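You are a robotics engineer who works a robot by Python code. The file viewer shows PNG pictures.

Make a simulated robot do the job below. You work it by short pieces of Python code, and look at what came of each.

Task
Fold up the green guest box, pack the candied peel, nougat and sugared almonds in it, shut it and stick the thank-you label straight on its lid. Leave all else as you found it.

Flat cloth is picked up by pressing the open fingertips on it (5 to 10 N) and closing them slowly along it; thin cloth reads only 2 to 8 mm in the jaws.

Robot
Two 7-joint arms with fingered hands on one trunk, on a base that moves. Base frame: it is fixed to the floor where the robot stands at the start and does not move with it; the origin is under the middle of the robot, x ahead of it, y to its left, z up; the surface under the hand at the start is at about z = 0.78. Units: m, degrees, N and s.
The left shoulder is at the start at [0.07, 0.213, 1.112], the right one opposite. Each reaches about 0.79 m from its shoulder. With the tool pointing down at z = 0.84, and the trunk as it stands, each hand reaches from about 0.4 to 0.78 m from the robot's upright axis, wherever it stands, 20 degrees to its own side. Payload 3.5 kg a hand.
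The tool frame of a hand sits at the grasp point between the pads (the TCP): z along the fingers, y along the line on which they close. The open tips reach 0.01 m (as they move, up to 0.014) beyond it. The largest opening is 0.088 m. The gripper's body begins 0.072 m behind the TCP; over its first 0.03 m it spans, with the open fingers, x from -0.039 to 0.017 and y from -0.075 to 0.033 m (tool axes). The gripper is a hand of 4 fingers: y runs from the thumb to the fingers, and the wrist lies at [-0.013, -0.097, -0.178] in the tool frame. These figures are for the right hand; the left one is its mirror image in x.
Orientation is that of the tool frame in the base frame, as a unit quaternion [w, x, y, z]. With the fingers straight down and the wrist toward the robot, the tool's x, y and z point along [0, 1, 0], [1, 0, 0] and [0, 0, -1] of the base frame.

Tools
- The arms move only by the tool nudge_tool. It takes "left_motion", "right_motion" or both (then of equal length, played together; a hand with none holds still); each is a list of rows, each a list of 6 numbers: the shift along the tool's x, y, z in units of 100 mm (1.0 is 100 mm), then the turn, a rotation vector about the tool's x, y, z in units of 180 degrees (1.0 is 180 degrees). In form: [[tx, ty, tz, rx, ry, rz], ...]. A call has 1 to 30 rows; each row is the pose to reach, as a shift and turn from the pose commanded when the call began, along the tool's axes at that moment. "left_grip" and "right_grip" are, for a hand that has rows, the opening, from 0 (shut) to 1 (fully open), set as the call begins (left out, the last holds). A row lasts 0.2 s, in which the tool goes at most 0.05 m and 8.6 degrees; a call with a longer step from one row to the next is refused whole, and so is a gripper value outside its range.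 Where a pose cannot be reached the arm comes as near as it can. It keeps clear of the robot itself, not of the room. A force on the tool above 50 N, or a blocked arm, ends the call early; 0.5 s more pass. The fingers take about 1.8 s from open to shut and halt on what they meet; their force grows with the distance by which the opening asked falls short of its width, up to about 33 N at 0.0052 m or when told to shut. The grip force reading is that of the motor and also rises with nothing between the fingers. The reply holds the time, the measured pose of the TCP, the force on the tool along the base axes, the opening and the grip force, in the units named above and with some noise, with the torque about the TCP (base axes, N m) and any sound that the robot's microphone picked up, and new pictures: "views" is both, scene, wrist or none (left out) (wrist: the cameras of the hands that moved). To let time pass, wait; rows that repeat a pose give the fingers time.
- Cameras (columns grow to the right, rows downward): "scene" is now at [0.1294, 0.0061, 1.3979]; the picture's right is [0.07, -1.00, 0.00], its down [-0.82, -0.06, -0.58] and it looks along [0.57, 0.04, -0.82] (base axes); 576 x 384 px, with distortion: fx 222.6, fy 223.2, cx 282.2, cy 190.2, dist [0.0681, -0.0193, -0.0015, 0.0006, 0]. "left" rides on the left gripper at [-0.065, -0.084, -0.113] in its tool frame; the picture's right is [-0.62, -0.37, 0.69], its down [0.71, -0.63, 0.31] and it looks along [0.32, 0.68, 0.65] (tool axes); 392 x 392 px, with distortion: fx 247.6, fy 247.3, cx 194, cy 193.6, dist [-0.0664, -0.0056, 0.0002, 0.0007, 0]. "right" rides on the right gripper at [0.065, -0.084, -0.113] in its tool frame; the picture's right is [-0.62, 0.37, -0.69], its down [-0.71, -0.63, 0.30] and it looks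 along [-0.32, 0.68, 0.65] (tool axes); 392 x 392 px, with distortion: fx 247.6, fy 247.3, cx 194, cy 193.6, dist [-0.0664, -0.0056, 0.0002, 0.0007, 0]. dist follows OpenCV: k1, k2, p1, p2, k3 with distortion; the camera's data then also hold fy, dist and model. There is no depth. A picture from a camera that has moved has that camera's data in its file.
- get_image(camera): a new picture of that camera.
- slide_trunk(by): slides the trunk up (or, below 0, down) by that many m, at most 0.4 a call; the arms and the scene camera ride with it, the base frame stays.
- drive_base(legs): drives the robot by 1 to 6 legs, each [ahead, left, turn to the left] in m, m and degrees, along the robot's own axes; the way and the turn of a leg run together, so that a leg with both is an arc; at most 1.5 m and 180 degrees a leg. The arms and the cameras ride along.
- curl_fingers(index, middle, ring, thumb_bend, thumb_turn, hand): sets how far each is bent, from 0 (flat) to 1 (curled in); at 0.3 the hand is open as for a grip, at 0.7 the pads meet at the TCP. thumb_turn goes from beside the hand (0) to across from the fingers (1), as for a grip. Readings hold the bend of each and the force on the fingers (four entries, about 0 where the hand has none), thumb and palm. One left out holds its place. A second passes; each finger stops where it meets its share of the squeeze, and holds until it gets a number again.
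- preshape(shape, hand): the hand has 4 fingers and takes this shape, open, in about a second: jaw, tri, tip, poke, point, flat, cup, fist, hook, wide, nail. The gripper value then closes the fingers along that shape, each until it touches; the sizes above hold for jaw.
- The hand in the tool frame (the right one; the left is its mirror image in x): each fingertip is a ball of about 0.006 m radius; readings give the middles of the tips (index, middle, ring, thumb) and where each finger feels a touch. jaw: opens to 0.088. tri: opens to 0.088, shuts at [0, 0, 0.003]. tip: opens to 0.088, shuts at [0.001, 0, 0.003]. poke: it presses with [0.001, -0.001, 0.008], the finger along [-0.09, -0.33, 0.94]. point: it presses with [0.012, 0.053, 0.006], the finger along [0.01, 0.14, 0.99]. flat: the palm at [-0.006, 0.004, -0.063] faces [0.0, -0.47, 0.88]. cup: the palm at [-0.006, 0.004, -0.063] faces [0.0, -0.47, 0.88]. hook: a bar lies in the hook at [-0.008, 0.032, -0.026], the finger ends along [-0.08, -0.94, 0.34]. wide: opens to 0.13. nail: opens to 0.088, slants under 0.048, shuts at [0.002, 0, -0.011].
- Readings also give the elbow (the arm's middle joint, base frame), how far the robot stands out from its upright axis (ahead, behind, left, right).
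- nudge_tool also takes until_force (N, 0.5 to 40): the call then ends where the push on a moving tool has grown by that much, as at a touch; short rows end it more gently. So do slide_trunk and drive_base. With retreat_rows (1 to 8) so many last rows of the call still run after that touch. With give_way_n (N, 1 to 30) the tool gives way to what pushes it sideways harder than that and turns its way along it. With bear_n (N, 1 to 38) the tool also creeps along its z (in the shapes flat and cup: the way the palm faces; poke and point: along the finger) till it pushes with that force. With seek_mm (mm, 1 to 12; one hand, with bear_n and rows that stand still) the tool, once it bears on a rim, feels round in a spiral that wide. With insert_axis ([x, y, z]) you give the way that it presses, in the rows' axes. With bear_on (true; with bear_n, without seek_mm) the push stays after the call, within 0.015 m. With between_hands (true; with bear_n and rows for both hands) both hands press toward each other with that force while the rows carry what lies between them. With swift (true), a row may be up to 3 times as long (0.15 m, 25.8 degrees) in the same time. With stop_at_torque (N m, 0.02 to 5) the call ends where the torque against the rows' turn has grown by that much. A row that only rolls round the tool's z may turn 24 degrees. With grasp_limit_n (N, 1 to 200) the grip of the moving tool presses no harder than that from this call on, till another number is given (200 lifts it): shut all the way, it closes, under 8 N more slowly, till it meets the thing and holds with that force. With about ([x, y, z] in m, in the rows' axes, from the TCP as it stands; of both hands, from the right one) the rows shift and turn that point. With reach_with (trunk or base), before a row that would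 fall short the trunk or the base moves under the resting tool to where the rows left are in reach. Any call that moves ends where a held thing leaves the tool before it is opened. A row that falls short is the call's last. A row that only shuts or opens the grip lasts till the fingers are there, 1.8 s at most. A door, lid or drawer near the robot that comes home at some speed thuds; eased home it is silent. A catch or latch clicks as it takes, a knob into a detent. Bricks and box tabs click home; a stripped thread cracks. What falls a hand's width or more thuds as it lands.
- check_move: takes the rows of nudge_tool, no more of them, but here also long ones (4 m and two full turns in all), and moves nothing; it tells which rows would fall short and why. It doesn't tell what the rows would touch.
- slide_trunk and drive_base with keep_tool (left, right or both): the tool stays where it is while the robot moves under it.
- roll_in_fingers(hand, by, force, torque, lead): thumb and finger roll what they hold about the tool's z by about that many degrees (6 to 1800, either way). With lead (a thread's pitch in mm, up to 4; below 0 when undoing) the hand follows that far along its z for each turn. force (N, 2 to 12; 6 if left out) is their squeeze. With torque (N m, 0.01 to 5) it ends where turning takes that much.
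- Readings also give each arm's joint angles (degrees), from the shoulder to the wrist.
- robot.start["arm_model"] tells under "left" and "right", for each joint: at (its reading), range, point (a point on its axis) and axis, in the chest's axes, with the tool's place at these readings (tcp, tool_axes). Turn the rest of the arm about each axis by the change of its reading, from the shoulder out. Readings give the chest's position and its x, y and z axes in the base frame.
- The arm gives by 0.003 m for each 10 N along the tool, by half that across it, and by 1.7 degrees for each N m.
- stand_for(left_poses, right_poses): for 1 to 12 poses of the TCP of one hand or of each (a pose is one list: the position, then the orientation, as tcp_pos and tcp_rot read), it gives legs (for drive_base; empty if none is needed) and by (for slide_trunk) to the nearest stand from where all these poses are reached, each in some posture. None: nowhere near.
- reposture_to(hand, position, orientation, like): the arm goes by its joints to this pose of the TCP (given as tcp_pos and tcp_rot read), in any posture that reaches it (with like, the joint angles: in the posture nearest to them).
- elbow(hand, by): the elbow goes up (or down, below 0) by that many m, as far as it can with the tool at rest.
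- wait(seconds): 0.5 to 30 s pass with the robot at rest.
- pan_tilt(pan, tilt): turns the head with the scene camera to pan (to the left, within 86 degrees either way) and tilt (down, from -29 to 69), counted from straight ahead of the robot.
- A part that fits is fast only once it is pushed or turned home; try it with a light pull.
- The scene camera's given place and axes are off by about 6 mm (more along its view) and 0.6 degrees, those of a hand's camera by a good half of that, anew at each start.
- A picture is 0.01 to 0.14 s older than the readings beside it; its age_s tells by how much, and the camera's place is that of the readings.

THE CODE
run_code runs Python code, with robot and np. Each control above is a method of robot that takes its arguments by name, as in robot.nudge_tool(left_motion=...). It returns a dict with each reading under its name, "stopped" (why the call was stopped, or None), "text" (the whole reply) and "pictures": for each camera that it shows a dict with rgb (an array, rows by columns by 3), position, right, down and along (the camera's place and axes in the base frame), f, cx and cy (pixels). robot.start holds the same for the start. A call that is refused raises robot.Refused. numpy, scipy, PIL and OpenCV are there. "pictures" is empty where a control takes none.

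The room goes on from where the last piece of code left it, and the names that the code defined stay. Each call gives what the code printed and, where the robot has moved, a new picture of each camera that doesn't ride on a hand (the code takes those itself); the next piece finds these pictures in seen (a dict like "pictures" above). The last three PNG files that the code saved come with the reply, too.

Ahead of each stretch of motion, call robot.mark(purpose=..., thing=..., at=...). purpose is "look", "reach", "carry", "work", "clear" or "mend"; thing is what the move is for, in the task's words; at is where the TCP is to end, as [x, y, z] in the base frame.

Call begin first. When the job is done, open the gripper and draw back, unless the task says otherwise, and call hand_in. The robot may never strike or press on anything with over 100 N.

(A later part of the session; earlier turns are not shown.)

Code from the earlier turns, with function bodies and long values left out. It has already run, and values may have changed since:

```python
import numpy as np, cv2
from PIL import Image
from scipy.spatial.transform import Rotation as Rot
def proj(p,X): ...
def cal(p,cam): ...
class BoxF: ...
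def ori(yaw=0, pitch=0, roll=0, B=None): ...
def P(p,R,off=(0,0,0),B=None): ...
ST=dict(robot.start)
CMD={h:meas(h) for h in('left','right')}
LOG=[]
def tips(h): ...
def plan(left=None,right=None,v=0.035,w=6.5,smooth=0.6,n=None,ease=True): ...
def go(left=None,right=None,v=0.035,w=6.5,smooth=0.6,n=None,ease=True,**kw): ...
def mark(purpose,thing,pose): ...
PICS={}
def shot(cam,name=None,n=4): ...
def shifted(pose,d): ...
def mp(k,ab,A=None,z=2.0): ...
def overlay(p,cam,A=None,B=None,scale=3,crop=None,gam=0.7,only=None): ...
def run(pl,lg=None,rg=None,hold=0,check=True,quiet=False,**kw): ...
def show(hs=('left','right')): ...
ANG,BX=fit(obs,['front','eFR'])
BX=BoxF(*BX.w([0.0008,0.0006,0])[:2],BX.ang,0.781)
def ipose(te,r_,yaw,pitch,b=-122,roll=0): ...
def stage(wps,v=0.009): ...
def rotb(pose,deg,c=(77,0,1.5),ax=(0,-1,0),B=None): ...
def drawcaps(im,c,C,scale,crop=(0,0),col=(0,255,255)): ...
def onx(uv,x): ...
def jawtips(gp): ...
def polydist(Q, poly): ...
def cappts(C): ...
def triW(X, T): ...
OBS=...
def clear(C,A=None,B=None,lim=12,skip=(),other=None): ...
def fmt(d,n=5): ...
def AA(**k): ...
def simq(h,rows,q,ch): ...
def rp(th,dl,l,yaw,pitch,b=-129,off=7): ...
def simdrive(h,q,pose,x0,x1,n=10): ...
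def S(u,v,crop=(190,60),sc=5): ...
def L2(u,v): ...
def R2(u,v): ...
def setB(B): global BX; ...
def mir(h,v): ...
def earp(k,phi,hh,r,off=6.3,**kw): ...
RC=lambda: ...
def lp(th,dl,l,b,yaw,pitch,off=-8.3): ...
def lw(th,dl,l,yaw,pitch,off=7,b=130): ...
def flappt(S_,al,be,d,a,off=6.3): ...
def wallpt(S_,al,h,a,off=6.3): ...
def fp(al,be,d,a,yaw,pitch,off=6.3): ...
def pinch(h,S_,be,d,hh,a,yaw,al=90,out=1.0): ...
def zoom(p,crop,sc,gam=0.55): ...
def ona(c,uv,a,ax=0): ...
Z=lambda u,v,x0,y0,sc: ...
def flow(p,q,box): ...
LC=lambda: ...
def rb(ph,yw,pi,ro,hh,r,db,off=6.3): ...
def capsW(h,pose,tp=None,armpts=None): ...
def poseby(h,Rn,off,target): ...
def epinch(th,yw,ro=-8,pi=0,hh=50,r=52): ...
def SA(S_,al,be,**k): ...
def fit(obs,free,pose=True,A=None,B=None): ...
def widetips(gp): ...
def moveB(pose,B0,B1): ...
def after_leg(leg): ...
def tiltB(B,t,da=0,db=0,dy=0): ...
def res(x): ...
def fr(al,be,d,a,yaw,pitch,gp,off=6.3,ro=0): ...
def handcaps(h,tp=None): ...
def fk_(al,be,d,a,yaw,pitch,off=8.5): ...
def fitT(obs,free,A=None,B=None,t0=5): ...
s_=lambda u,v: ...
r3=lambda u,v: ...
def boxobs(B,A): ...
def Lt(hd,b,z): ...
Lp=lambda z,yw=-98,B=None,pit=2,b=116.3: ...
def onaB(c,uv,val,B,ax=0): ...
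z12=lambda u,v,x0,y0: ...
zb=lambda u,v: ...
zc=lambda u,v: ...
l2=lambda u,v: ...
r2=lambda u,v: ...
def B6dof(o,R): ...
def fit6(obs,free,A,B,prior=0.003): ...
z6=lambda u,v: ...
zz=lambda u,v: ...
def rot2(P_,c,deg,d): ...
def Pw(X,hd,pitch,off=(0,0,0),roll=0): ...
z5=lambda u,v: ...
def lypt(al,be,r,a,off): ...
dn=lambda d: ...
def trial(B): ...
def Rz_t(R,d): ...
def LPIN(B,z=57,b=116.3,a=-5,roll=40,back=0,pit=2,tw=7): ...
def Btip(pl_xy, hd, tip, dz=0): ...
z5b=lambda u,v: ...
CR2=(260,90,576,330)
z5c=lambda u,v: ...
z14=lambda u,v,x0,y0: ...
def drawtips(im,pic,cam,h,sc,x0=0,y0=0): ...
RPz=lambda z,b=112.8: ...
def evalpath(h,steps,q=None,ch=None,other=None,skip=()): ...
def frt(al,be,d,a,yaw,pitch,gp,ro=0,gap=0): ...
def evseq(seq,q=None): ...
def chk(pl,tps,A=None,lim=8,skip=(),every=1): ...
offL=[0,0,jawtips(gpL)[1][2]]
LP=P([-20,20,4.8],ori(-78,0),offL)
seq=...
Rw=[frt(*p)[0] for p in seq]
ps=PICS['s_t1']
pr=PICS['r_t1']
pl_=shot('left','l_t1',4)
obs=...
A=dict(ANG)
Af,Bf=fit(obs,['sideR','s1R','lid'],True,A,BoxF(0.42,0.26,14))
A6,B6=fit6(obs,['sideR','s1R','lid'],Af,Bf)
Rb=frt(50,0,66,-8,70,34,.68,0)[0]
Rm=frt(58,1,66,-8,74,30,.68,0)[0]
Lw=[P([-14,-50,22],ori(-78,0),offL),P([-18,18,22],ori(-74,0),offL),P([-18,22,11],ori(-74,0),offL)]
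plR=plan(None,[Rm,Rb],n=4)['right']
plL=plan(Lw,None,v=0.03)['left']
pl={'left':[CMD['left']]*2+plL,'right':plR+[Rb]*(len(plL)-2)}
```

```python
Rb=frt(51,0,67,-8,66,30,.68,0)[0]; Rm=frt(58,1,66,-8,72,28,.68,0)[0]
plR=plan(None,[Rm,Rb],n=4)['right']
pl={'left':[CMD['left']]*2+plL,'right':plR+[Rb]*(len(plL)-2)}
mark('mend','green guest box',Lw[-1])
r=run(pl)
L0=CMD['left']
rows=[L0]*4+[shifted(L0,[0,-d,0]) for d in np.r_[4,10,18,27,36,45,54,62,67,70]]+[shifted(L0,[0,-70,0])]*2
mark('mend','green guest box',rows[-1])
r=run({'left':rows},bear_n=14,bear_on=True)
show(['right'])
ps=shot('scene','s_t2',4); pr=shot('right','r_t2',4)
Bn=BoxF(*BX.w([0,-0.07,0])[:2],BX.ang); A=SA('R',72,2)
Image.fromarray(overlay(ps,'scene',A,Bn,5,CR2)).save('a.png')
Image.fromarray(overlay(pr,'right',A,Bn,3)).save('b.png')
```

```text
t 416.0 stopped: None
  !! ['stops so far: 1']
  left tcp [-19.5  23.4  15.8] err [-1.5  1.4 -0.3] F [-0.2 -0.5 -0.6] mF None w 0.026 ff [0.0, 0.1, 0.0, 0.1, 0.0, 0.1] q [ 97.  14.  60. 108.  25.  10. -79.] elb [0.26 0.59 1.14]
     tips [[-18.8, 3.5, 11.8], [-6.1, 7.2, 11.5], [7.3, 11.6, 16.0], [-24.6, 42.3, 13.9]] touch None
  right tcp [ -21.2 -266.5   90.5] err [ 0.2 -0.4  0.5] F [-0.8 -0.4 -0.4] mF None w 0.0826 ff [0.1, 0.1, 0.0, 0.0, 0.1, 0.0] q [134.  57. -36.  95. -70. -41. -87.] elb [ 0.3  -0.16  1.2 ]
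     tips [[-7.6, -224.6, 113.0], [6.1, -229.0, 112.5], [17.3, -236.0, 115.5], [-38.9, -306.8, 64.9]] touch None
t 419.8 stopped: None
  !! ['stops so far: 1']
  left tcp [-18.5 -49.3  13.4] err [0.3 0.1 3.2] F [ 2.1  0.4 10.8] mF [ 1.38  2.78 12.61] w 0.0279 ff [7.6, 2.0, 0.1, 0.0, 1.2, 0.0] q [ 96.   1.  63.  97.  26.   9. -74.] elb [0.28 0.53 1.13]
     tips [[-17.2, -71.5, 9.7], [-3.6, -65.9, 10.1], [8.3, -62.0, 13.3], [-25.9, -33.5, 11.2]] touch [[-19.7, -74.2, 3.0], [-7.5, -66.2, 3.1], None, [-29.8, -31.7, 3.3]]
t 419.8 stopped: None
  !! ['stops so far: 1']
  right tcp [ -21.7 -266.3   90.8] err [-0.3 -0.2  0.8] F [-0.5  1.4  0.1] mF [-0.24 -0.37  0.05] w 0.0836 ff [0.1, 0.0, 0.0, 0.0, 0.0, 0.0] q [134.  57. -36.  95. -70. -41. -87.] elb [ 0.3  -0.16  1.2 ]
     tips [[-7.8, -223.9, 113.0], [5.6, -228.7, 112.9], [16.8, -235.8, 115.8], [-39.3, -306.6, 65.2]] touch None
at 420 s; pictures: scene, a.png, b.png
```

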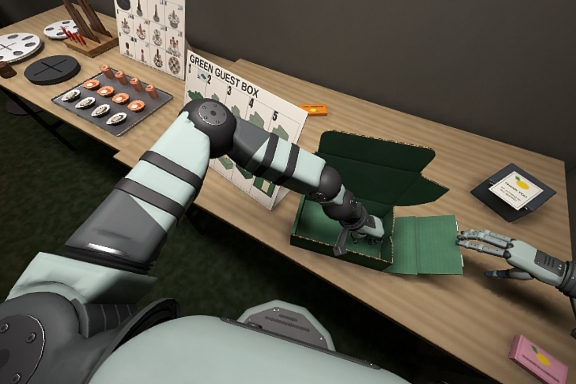

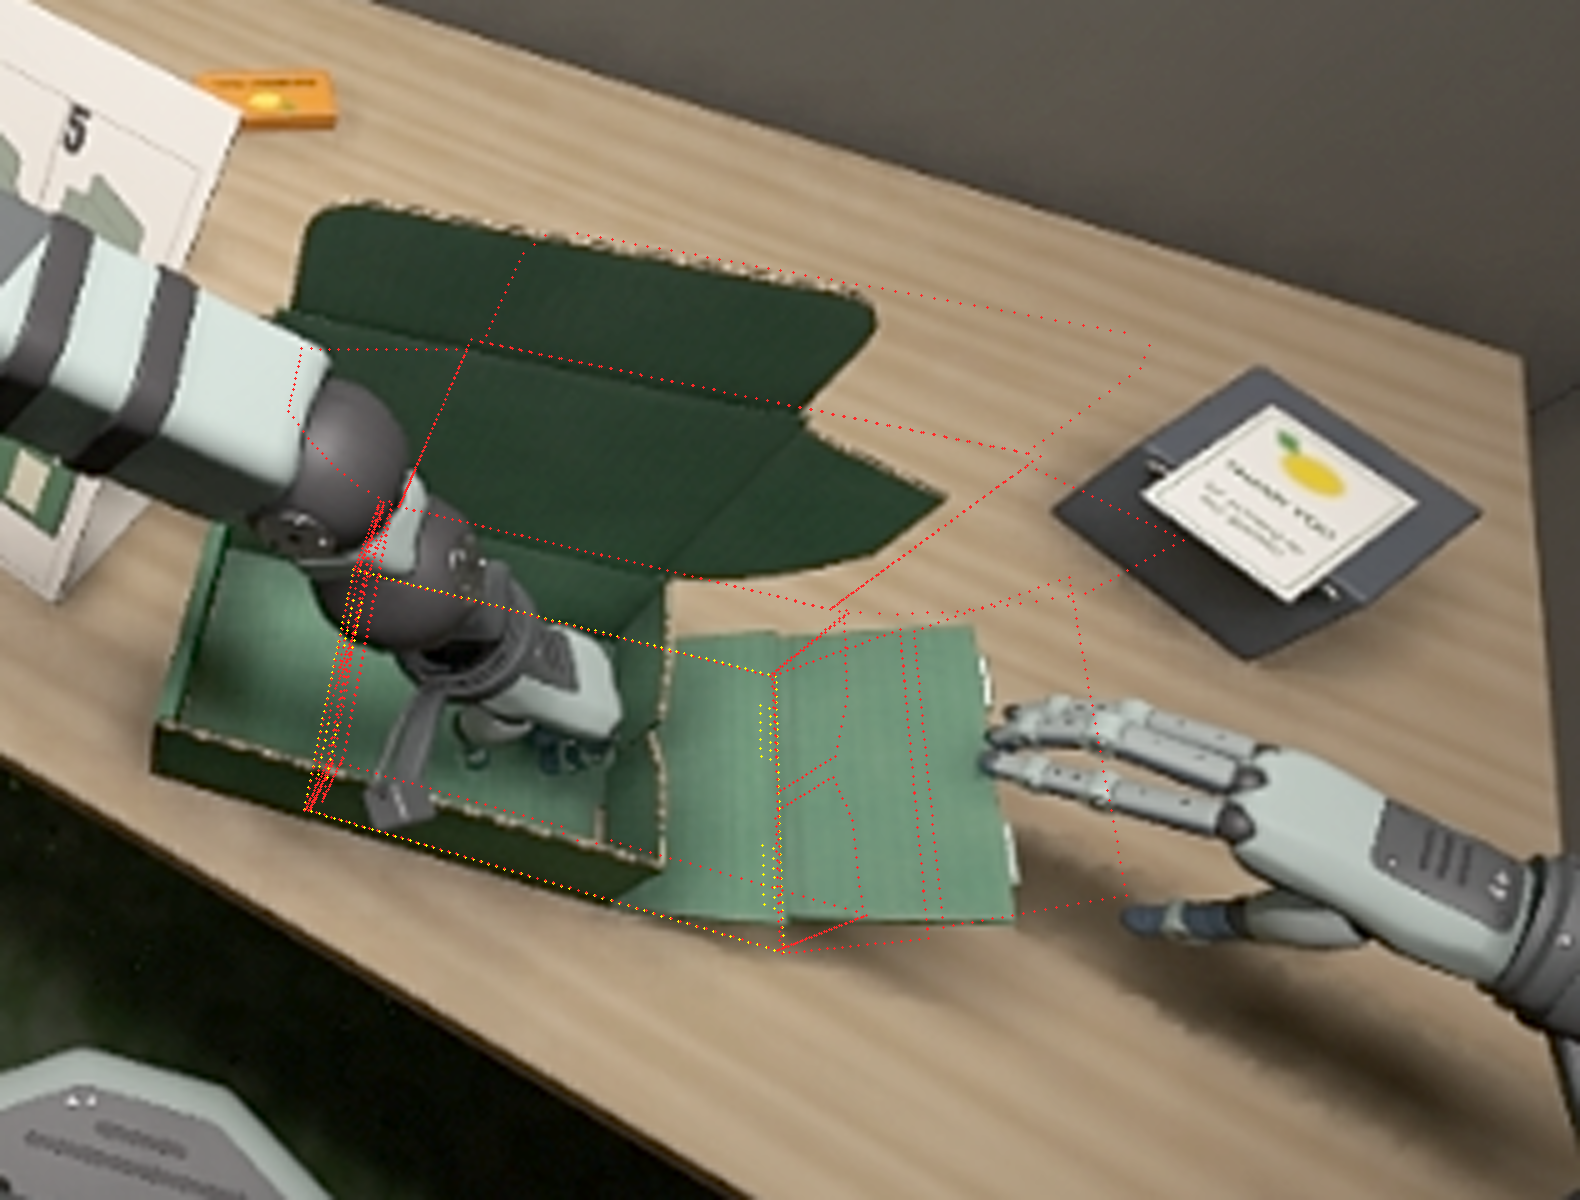

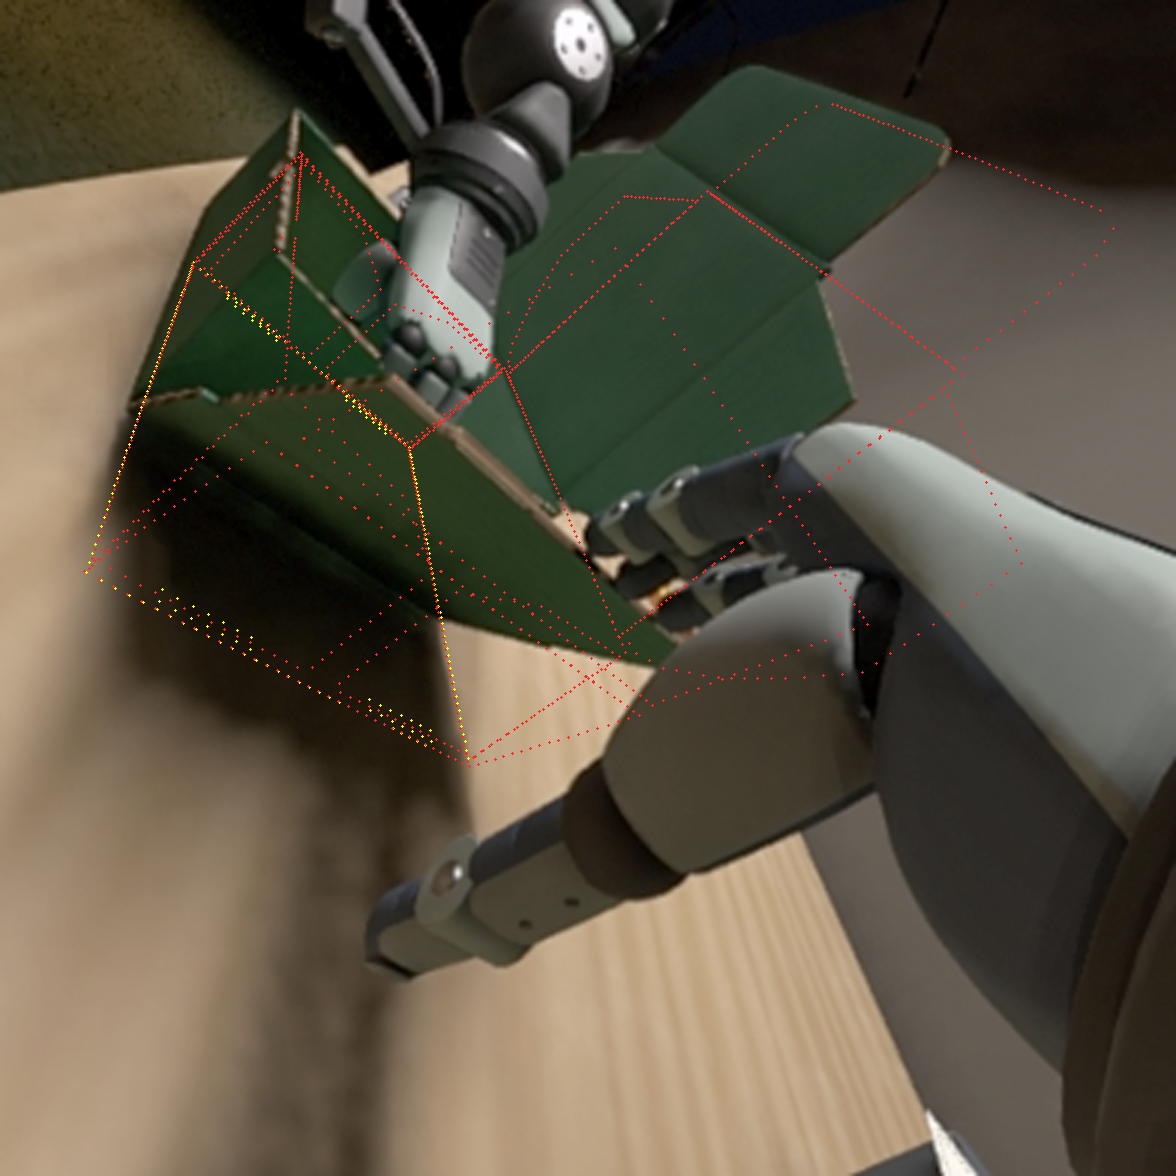

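```python
ps=PICS['s_t2']; pr=PICS['r_t2']
obs=[(ps,'scene','base',(-77,120,0),z5c(151,771)),(ps,'scene','front',(-155,-117.5,0),z5c(663,864)),(ps,'scene','front',(-155,117.5,0),z5c(158,722)),(ps,'scene','base',(-77,-120,0),z5c(612,904)),
(ps,'scene','s2R',(-70.5,-281),z5c(1015,925)),(ps,'scene','s2R',(70.5,-281),z5c(973,625)),(ps,'scene','sideR',(77.5,-198),z5c(778,632)),
(ps,'scene','wingR',(274,-179),z5c(948,497)),(ps,'scene','lid',(305,109),z5c(277,310)),(ps,'scene','lid',(305,-109),z5c(808,410)),(ps,'scene','back',(156,-117.5),z5c(667,577)),
(pr,'right','base',(-77.5,-121,0),r3(130,408)),(pr,'right','base',(-77.5,121,0),r3(203,215)),(pr,'right','sideL',(-77.5,198,0),r3(297,108)),(pr,'right','lid',(305,-109),r3(830,272)),(pr,'right','wingR',(274,-179),r3(857,400)),(pr,'right','s2R',(-70.5,-281,1),r3(388,378))]
A=dict(ANG); A['sideR']=42; A['s1R']=0
Af,Bf=fit(obs,['sideR','s1R','lid'],True,A,BX)
print(Bf.o,Bf.ang)
print(boxobs(Bf,Af), OBS['cardb'])
print('wing',Bf.w(mp('wingL',[(222,179),(274,179),(298,109)],Af)/1000).round(3))
def drawobs(im,p,cam,sc,keys=('card',),crop=(0,0)):
    c=cal(p,cam)
    for k in keys:
        Pq=np.array(OBS[k]+[OBS[k][0]]); X=np.vstack([np.linspace(Pq[i],Pq[i+1],60) for i in range(len(Pq)-1)])
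        for u,v in proj(c,X):
            if u>-500: cv2.circle(im,(int((u-crop[0]+.5)*sc),int((v-crop[1]+.5)*sc)),1,(0,255,255),-1)
    return im
Image.fromarray(drawobs(overlay(ps,'scene',Af,Bf,5,(200,60,470,300)),ps,'scene',5,crop=(200,60))).save('a.png')
Image.fromarray(drawobs(overlay(pr,'right',Af,Bf,8,(100,10,260,130),0.5),pr,'right',8,crop=(100,10))).save('b.png')
Image.fromarray(zoom(pr,(100,10,260,130),8,0.5)).save('c.png')
```

```text
fit {'sideR': 38.8, 's1R': 5.7, 'lid': 3.5} dpose [-3.7 14.3 -0.1] res [0.2 0.8 0.4 1.9 1.3 0.4 0.9 0.2 1.  1.2 0.9 2.3 1.4 1.7 0.1 0.6 0.5]
[0.40199436 0.27150671 0.78      ] 13.421298509346341
{('wingL', 'card'): 0.0} [(0.542, 0.437, 0.781), (0.5, 0.438, 1.05), (0.6, 0.86, 1.05), (0.642, 0.859, 0.781)]
wing [[0.431 0.462 0.926]
 [0.428 0.462 0.978]
 [0.443 0.393 1.002]]
at 420 s; pictures: a.png, b.png, c.png
```

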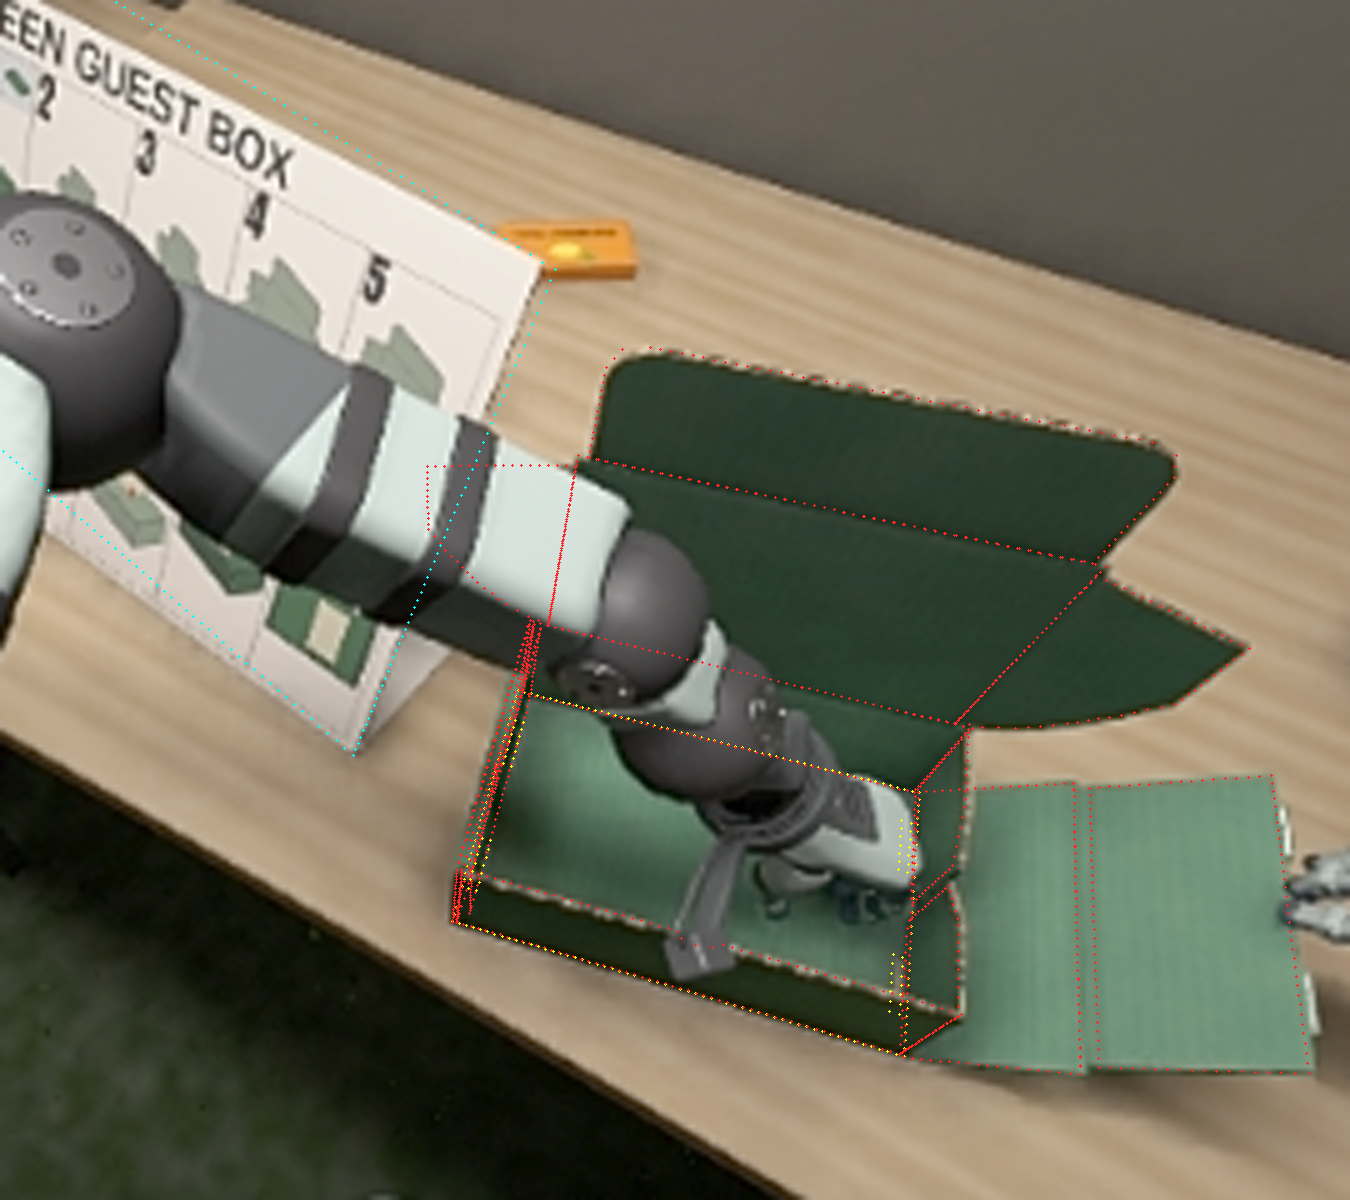

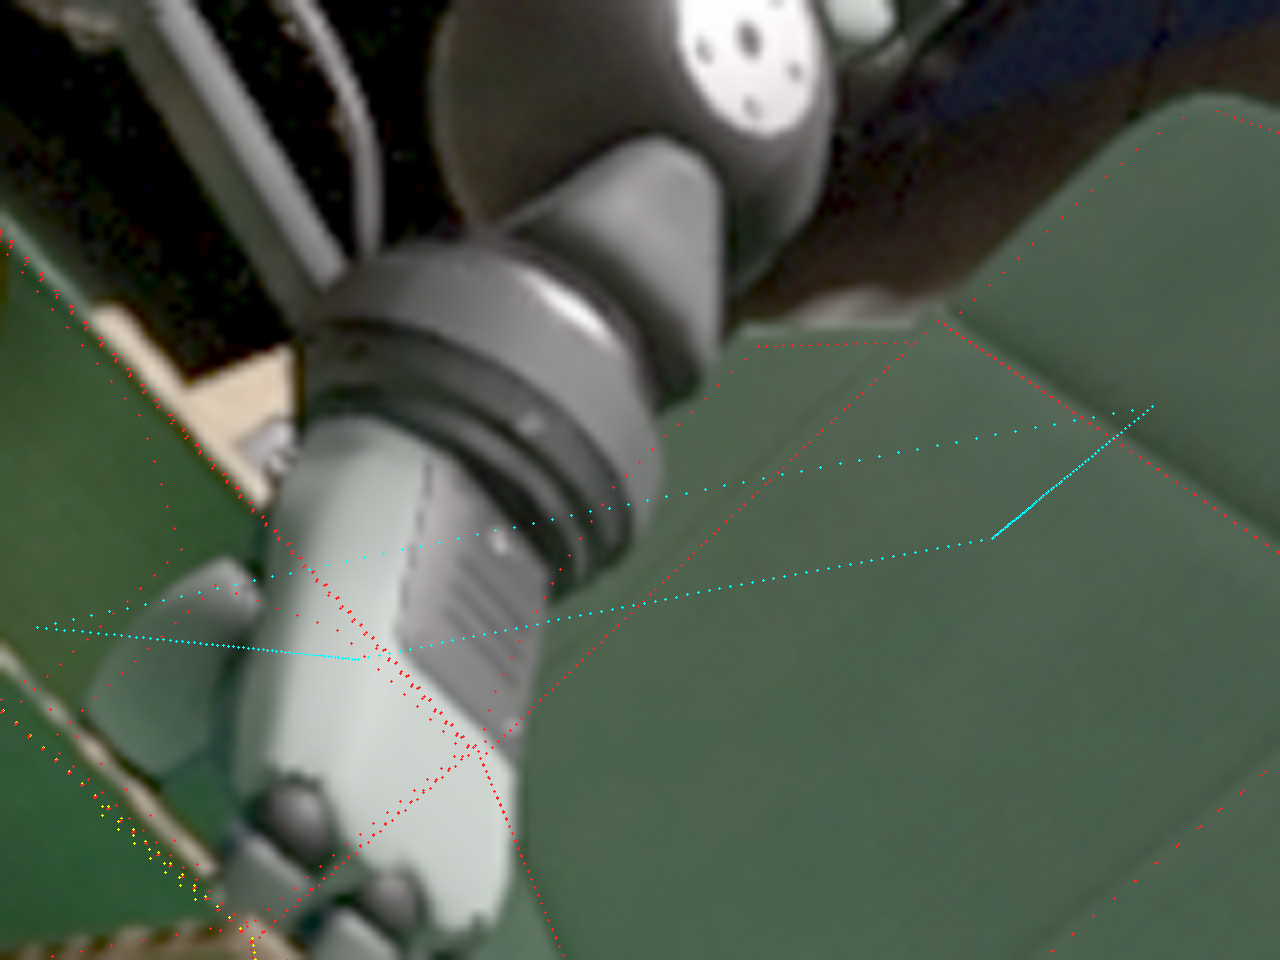

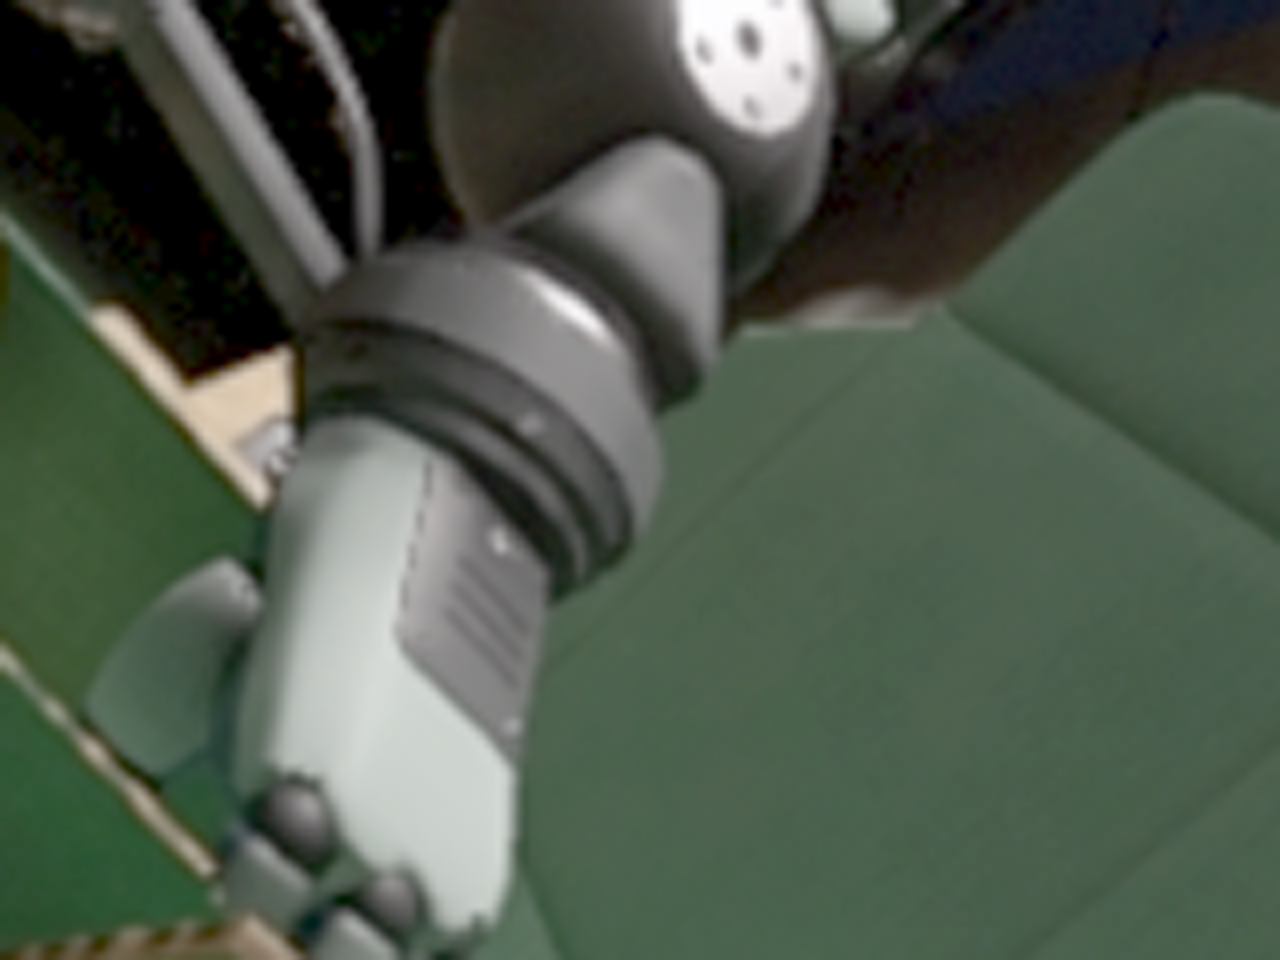

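```python
setB(BoxF(Bf.o[0],Bf.o[1],Bf.ang)); ANG.update(Af); ANG.update(s1R=2,s2R=2,sideR=39.5)
print((BX.b(tips('right'))*1000).round(1),flappt('R',39.5,4,75.5,0,0),BX.b(CMD['left'][0])*1000)
R0=frt(39,3,70,-6,62,28,.68,0,gap=7)[0]
Rw=[shifted(CMD['right'],[0,-22,-2]),shifted(R0,[0,-4,4]),R0]
Lw=[shifted(CMD['left'],[0,0,16]),P([-18,15,22],ori(-74,0),offL),P([-18,22,10],ori(-74,0),offL)]
pl=plan(Lw,Rw,v=0.028,smooth=0.4)
chk(pl,{'left':jawtips(.3),'right':widetips(.68)},ANG,lim=10)
seq=[(41,3,70,-6,62,28,.68,0),(52,4,67,-6,66,27,.68,0),(64,6,64,-7,70,26,.68,0),(77,10,62,-8,74,26,.68,0),(89,16,60,-10,78,26,.68,0)]
q,st=evseq(seq,ST['right_joint angles'])
```

```text
[[  -3.7 -238.3  113. ]
 [   9.7 -243.1  112.9]
 [  21.  -250.1  115.8]
 [ -35.1 -321.    65.2]] [   0.         -241.60218229  106.96646045] [-14.97144275 -63.72180436  10.16020258]
0  l e0.000 mg24 r e0.000 mg13 y-0.225 | l: base/mid3:9 base/th3:9 base/idx3:9 || r: s2R/idx3:0 s2R/mid3:4
1  l e0.000 mg28 r e0.000 mg13 y-0.233 | l:  || r: s2R/idx3:7
2  l e0.000 mg33 r e0.000 mg14 y-0.234 | l:  || r: 
3  l e0.000 mg35 r e0.000 mg14 y-0.229 | l:  || r: 
4  l e0.000 mg34 r e0.000 mg15 y-0.226 | l: base/mid3:2 base/idx3:2 base/th3:2 table/mid3:3 || r: s2R/idx2:9
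(41, 3, 70, -6, 62, 28, 0.68, 0) off9 e0.0000 mg 15 [132  56 -37  98 -69 -36 -90] ymin -0.218 s2R/idx3:0 s2R/idx2:0 s2R/mid3:6 s2R/mid2:7
(52, 4, 67, -6, 66, 27, 0.68, 0) off8 e0.0000 mg 15 [135  50 -38 102 -69 -36 -90] ymin -0.198 s2R/idx2:-0 s2R/idx3:0 s2R/mid3:5 s2R/mid2:6 s2R/ring3:10
(64, 6, 64, -7, 70, 26, 0.68, 0) off6 e0.0000 mg 15 [137  44 -38 107 -69 -35 -90] ymin -0.170 s2R/idx3:0 s2R/idx2:0 s2R/mid3:4 s2R/mid2:5 s2R/ring3:8
(77, 10, 62, -8, 74, 26, 0.68, 0) off6 e0.0000 mg 16 [136  39 -35 110 -68 -34 -91] ymin -0.139 s2R/idx3:0 s2R/mid3:3 s2R/idx2:4 s2R/mid2:8 s2R/ring3:8
(89, 16, 60, -10, 78, 26, 0.68, 0) off6 e0.0000 mg 17 [134  34 -30 113 -67 -32 -92] ymin -0.106 s2R/idx3:0 s2R/mid3:2 s2R/ring3:7 s2R/idx2:8
at 420 s; pictures: none, as the robot has not moved
```

```python
Rw=[shifted(CMD['right'],[0,-18,0]),shifted(R0,[0,-3,3]),R0]
pl=plan(Lw,Rw,v=0.028,smooth=0.4)
mark('reach','right side panel of the guest box',R0)
r=run(pl,quiet=True)
mark('work','floor of the guest box',CMD['left'])
r=run({'left':[CMD['left']]*6},bear_n=16,bear_on=True)
ps=shot('scene','s_t3',2); pr=shot('right','r_t3',4)
Image.fromarray(overlay(ps,'scene',ANG,BX,5,CR2)).save('a.png')
Image.fromarray(overlay(pr,'right',ANG,BX,3)).save('b.png')
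show(['right']); print(ST['text'][-400:])
```

```text
t 423.0 stopped: None
  !! ['stops so far: 1']
  left tcp [-18.3  23.3  12.2] err [-0.1  0.3  4.2] F [-0.9  1.9 14.1] mF [-0.45  1.67 14.92] w 0.0278 ff [5.0, 1.9, 0.0, 0.0, 6.9, 0.0] q [ 98.  16.  58. 109.  23.   9. -80.] elb [0.26 0.6  1.14]
     tips [[-17.7, 3.7, 8.5], [-4.4, 8.0, 9.5], [8.5, 10.6, 11.7], [-24.4, 43.9, 10.7]] touch [[-21.6, 3.1, 2.5], [-5.2, 8.4, 2.2], None, [-27.7, 45.7, 2.6]]
t 423.0 stopped: None
  !! ['stops so far: 1']
  right tcp [ -22.1 -294.5   67.1] err [ 0.7 -1.   1.5] F [ 0.  -0.3  0. ] mF [ 0.08  0.03 -0.1 ] w 0.089 ff [0.0, 0.0, 0.0, 0.1, 0.1, 0.0] q [133.  59. -36.  95. -67. -38. -90.] elb [ 0.3  -0.16  1.19]
     tips [[-4.9, -252.6, 87.8], [8.1, -258.3, 87.7], [18.9, -266.0, 90.7], [-42.8, -334.3, 43.0]] touch None
ow: [0.2956, -0.163, 1.1947]
left joints allow a turn about the tool's z of: [100.0, -90.0]
trunk travel left (down, up): [-0.679, 0.161]
robot x, y, heading: [-0.013, 0.2385, 16.0]
stands out: [0.434, 0.265, 0.334, 0.608]
chest position: [-0.0121, 0.2405, 1.1146]
chest axes: [[0.9607, 0.2777, -0.0011], [-0.2777, 0.9607, 0.0011], [0.0014, -0.0007, 1.0]]
head pan, tilt: [14.0, 58.1]
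stops so far: 1
at 423 s; pictures: scene, a.png, b.png
```

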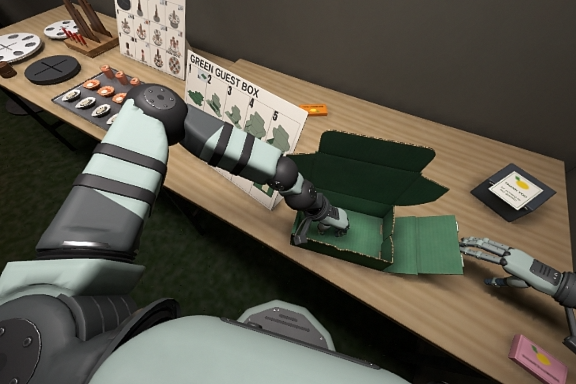

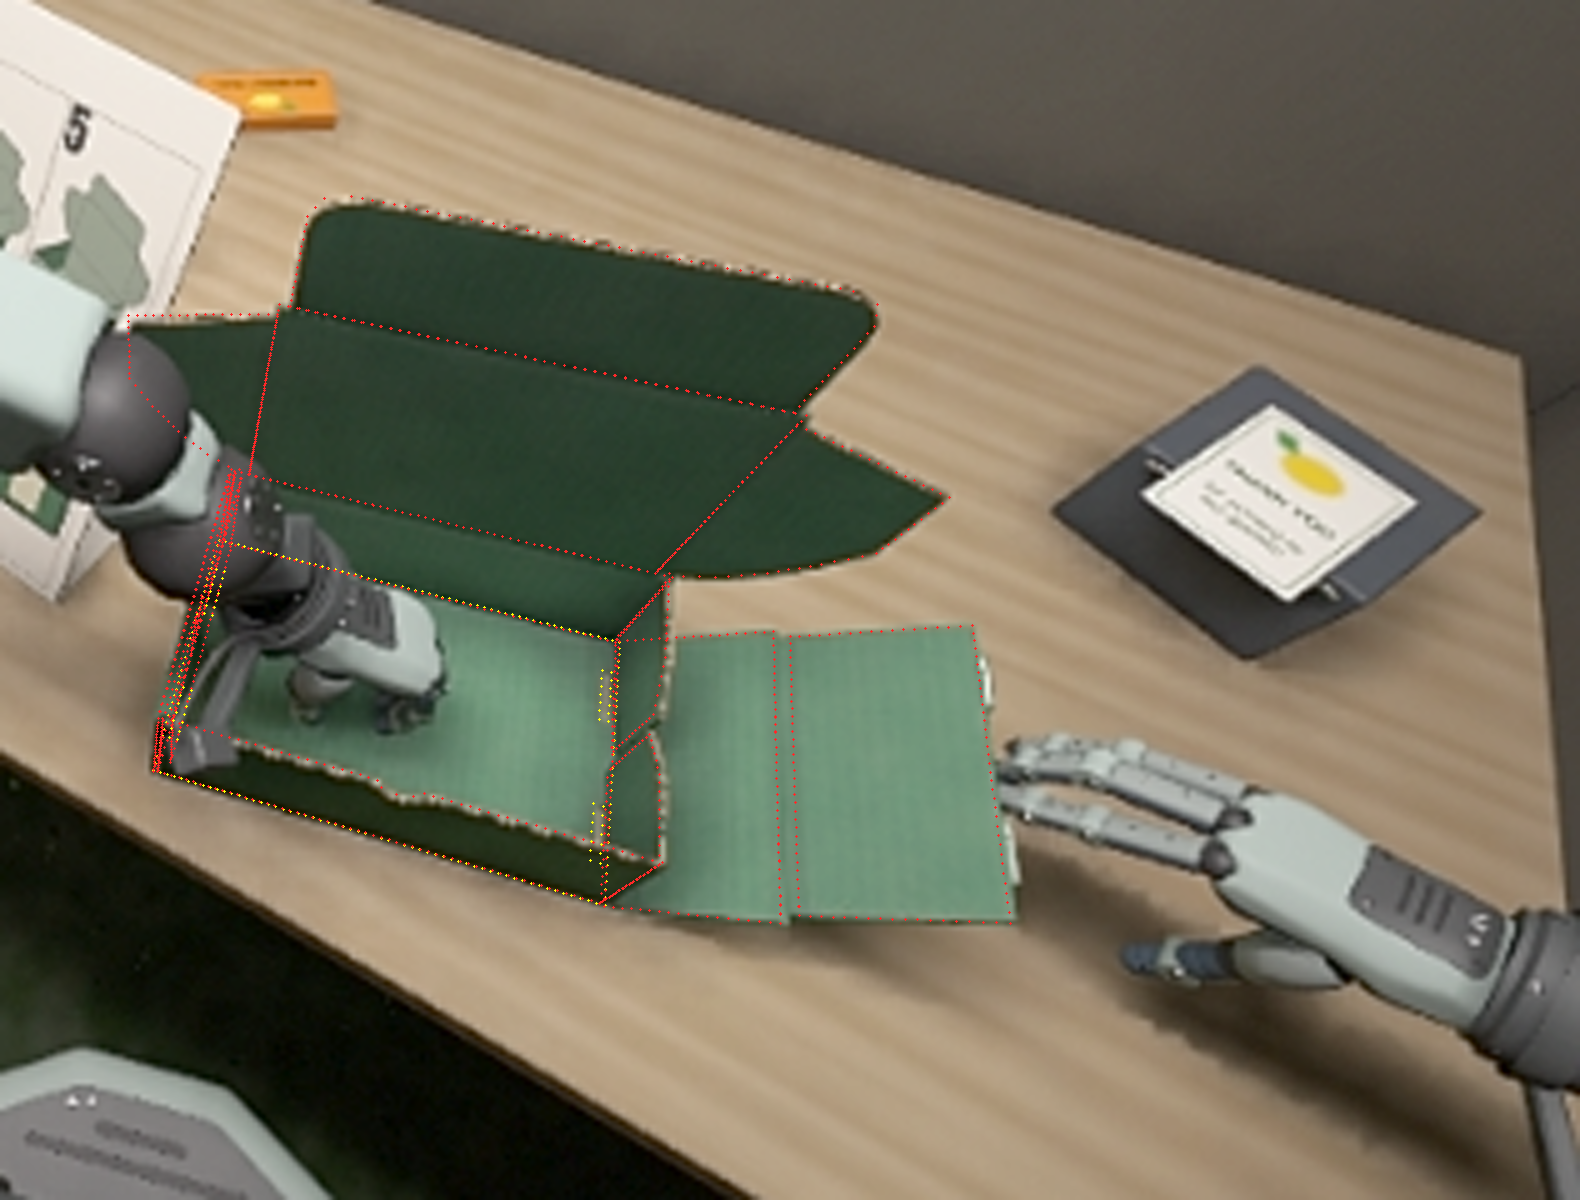

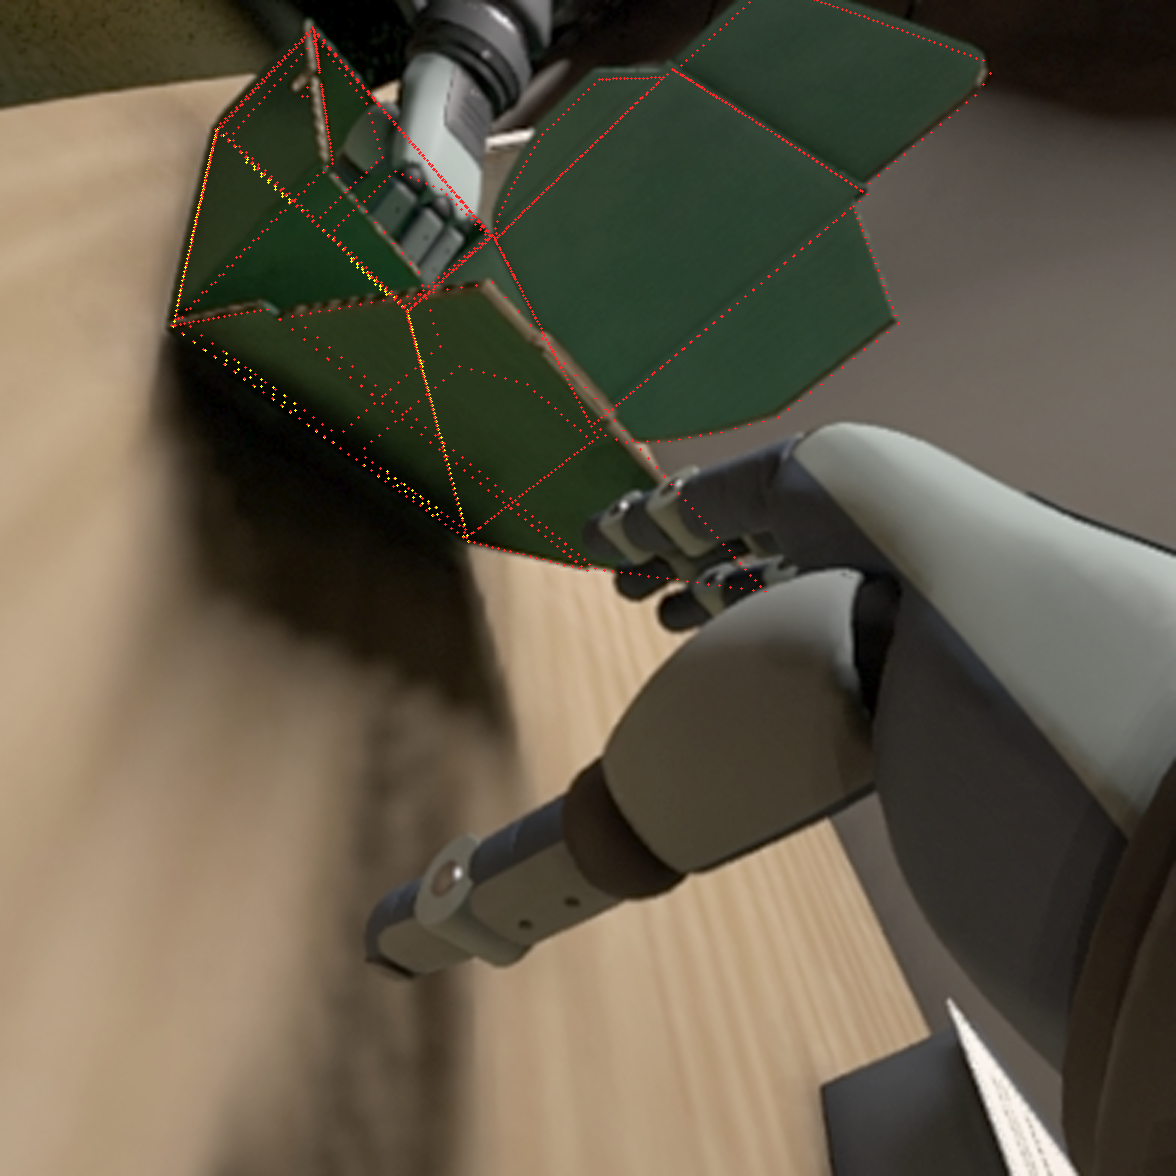

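```python
for be in (60,80,100,120,140): print(be,fmt(clear(LC(),SA('R',92,be),None,30,('base','table','card','cardb')),3))
seq=[(42,3,70,-6,62,28,.68,0),(52,4,67,-6,66,27,.68,0),(64,6,64,-7,70,26,.68,0),(77,10,62,-8,74,26,.68,0),(89,18,60,-9,78,26,.68,0),(91,42,62,-8,82,27,.68,0)]
Rw=[frt(*p)[0] for p in seq]
mark('work','right side panel of the guest box',Rw[-1])
r=go(right=Rw,v=0.016,hold=1)
show(['left'])
ps=shot('scene','s_t4',2); pr=shot('right','r_t4',4); pl_=shot('left','l_t4',4)
A=SA('R',91,42)
Image.fromarray(overlay(ps,'scene',A,BX,5,CR2)).save('a.png')
Image.fromarray(overlay(pr,'right',A,BX,3)).save('b.png')
Image.fromarray(overlay(pl_,'left',A,BX,3)).save('c.png')
```

```text
60 
80 s2R/palm:27
100 s2R/idx1:21 s2R/palm:21 s2R/mid1:26
120 s2R/idx1:27 s2R/idx2:29
140 
t 426.3 stopped: None
  !! ['stops so far: 1']
  right tcp [  -8.6 -129.5  118.4] err [ 0.8 -4.5  2.7] F [  0.5 -17.9   0.9] mF None w 0.0924 ff [7.3, 9.5, 0.1, 0.0, 0.0, 0.1] q [132.  34. -24. 113. -64. -31. -93.] elb [ 0.35 -0.06  1.26]
     tips [[-6.8, -85.1, 139.3], [7.5, -84.9, 138.9], [20.7, -88.8, 141.5], [-15.0, -174.0, 94.6]] touch [[-10.3, -79.6, 139.8], [6.7, -80.6, 149.8], None, None]
t 426.3 stopped: None
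  !! ['stops so far: 1']
  left tcp [-17.3  24.6  12.9] err [0.9 1.6 4.9] F [-1.4 13.4 15.9] mF None w 0.0286 ff [6.8, 12.9, 0.0, 0.0, 4.0, 0.0] q [ 98.  17.  58. 110.  22.  10. -80.] elb [0.25 0.6  1.14]
     tips [[-16.0, -3.0, 9.1], [-4.6, 11.5, 10.2], [9.6, 12.1, 12.7], [-23.0, 43.0, 10.3]] touch [[-17.8, -5.4, 3.3], [3.2, -17.4, 39.5], None, [-26.5, 45.3, 2.4]]
at 426 s; pictures: scene, a.png, b.png, c.png
```

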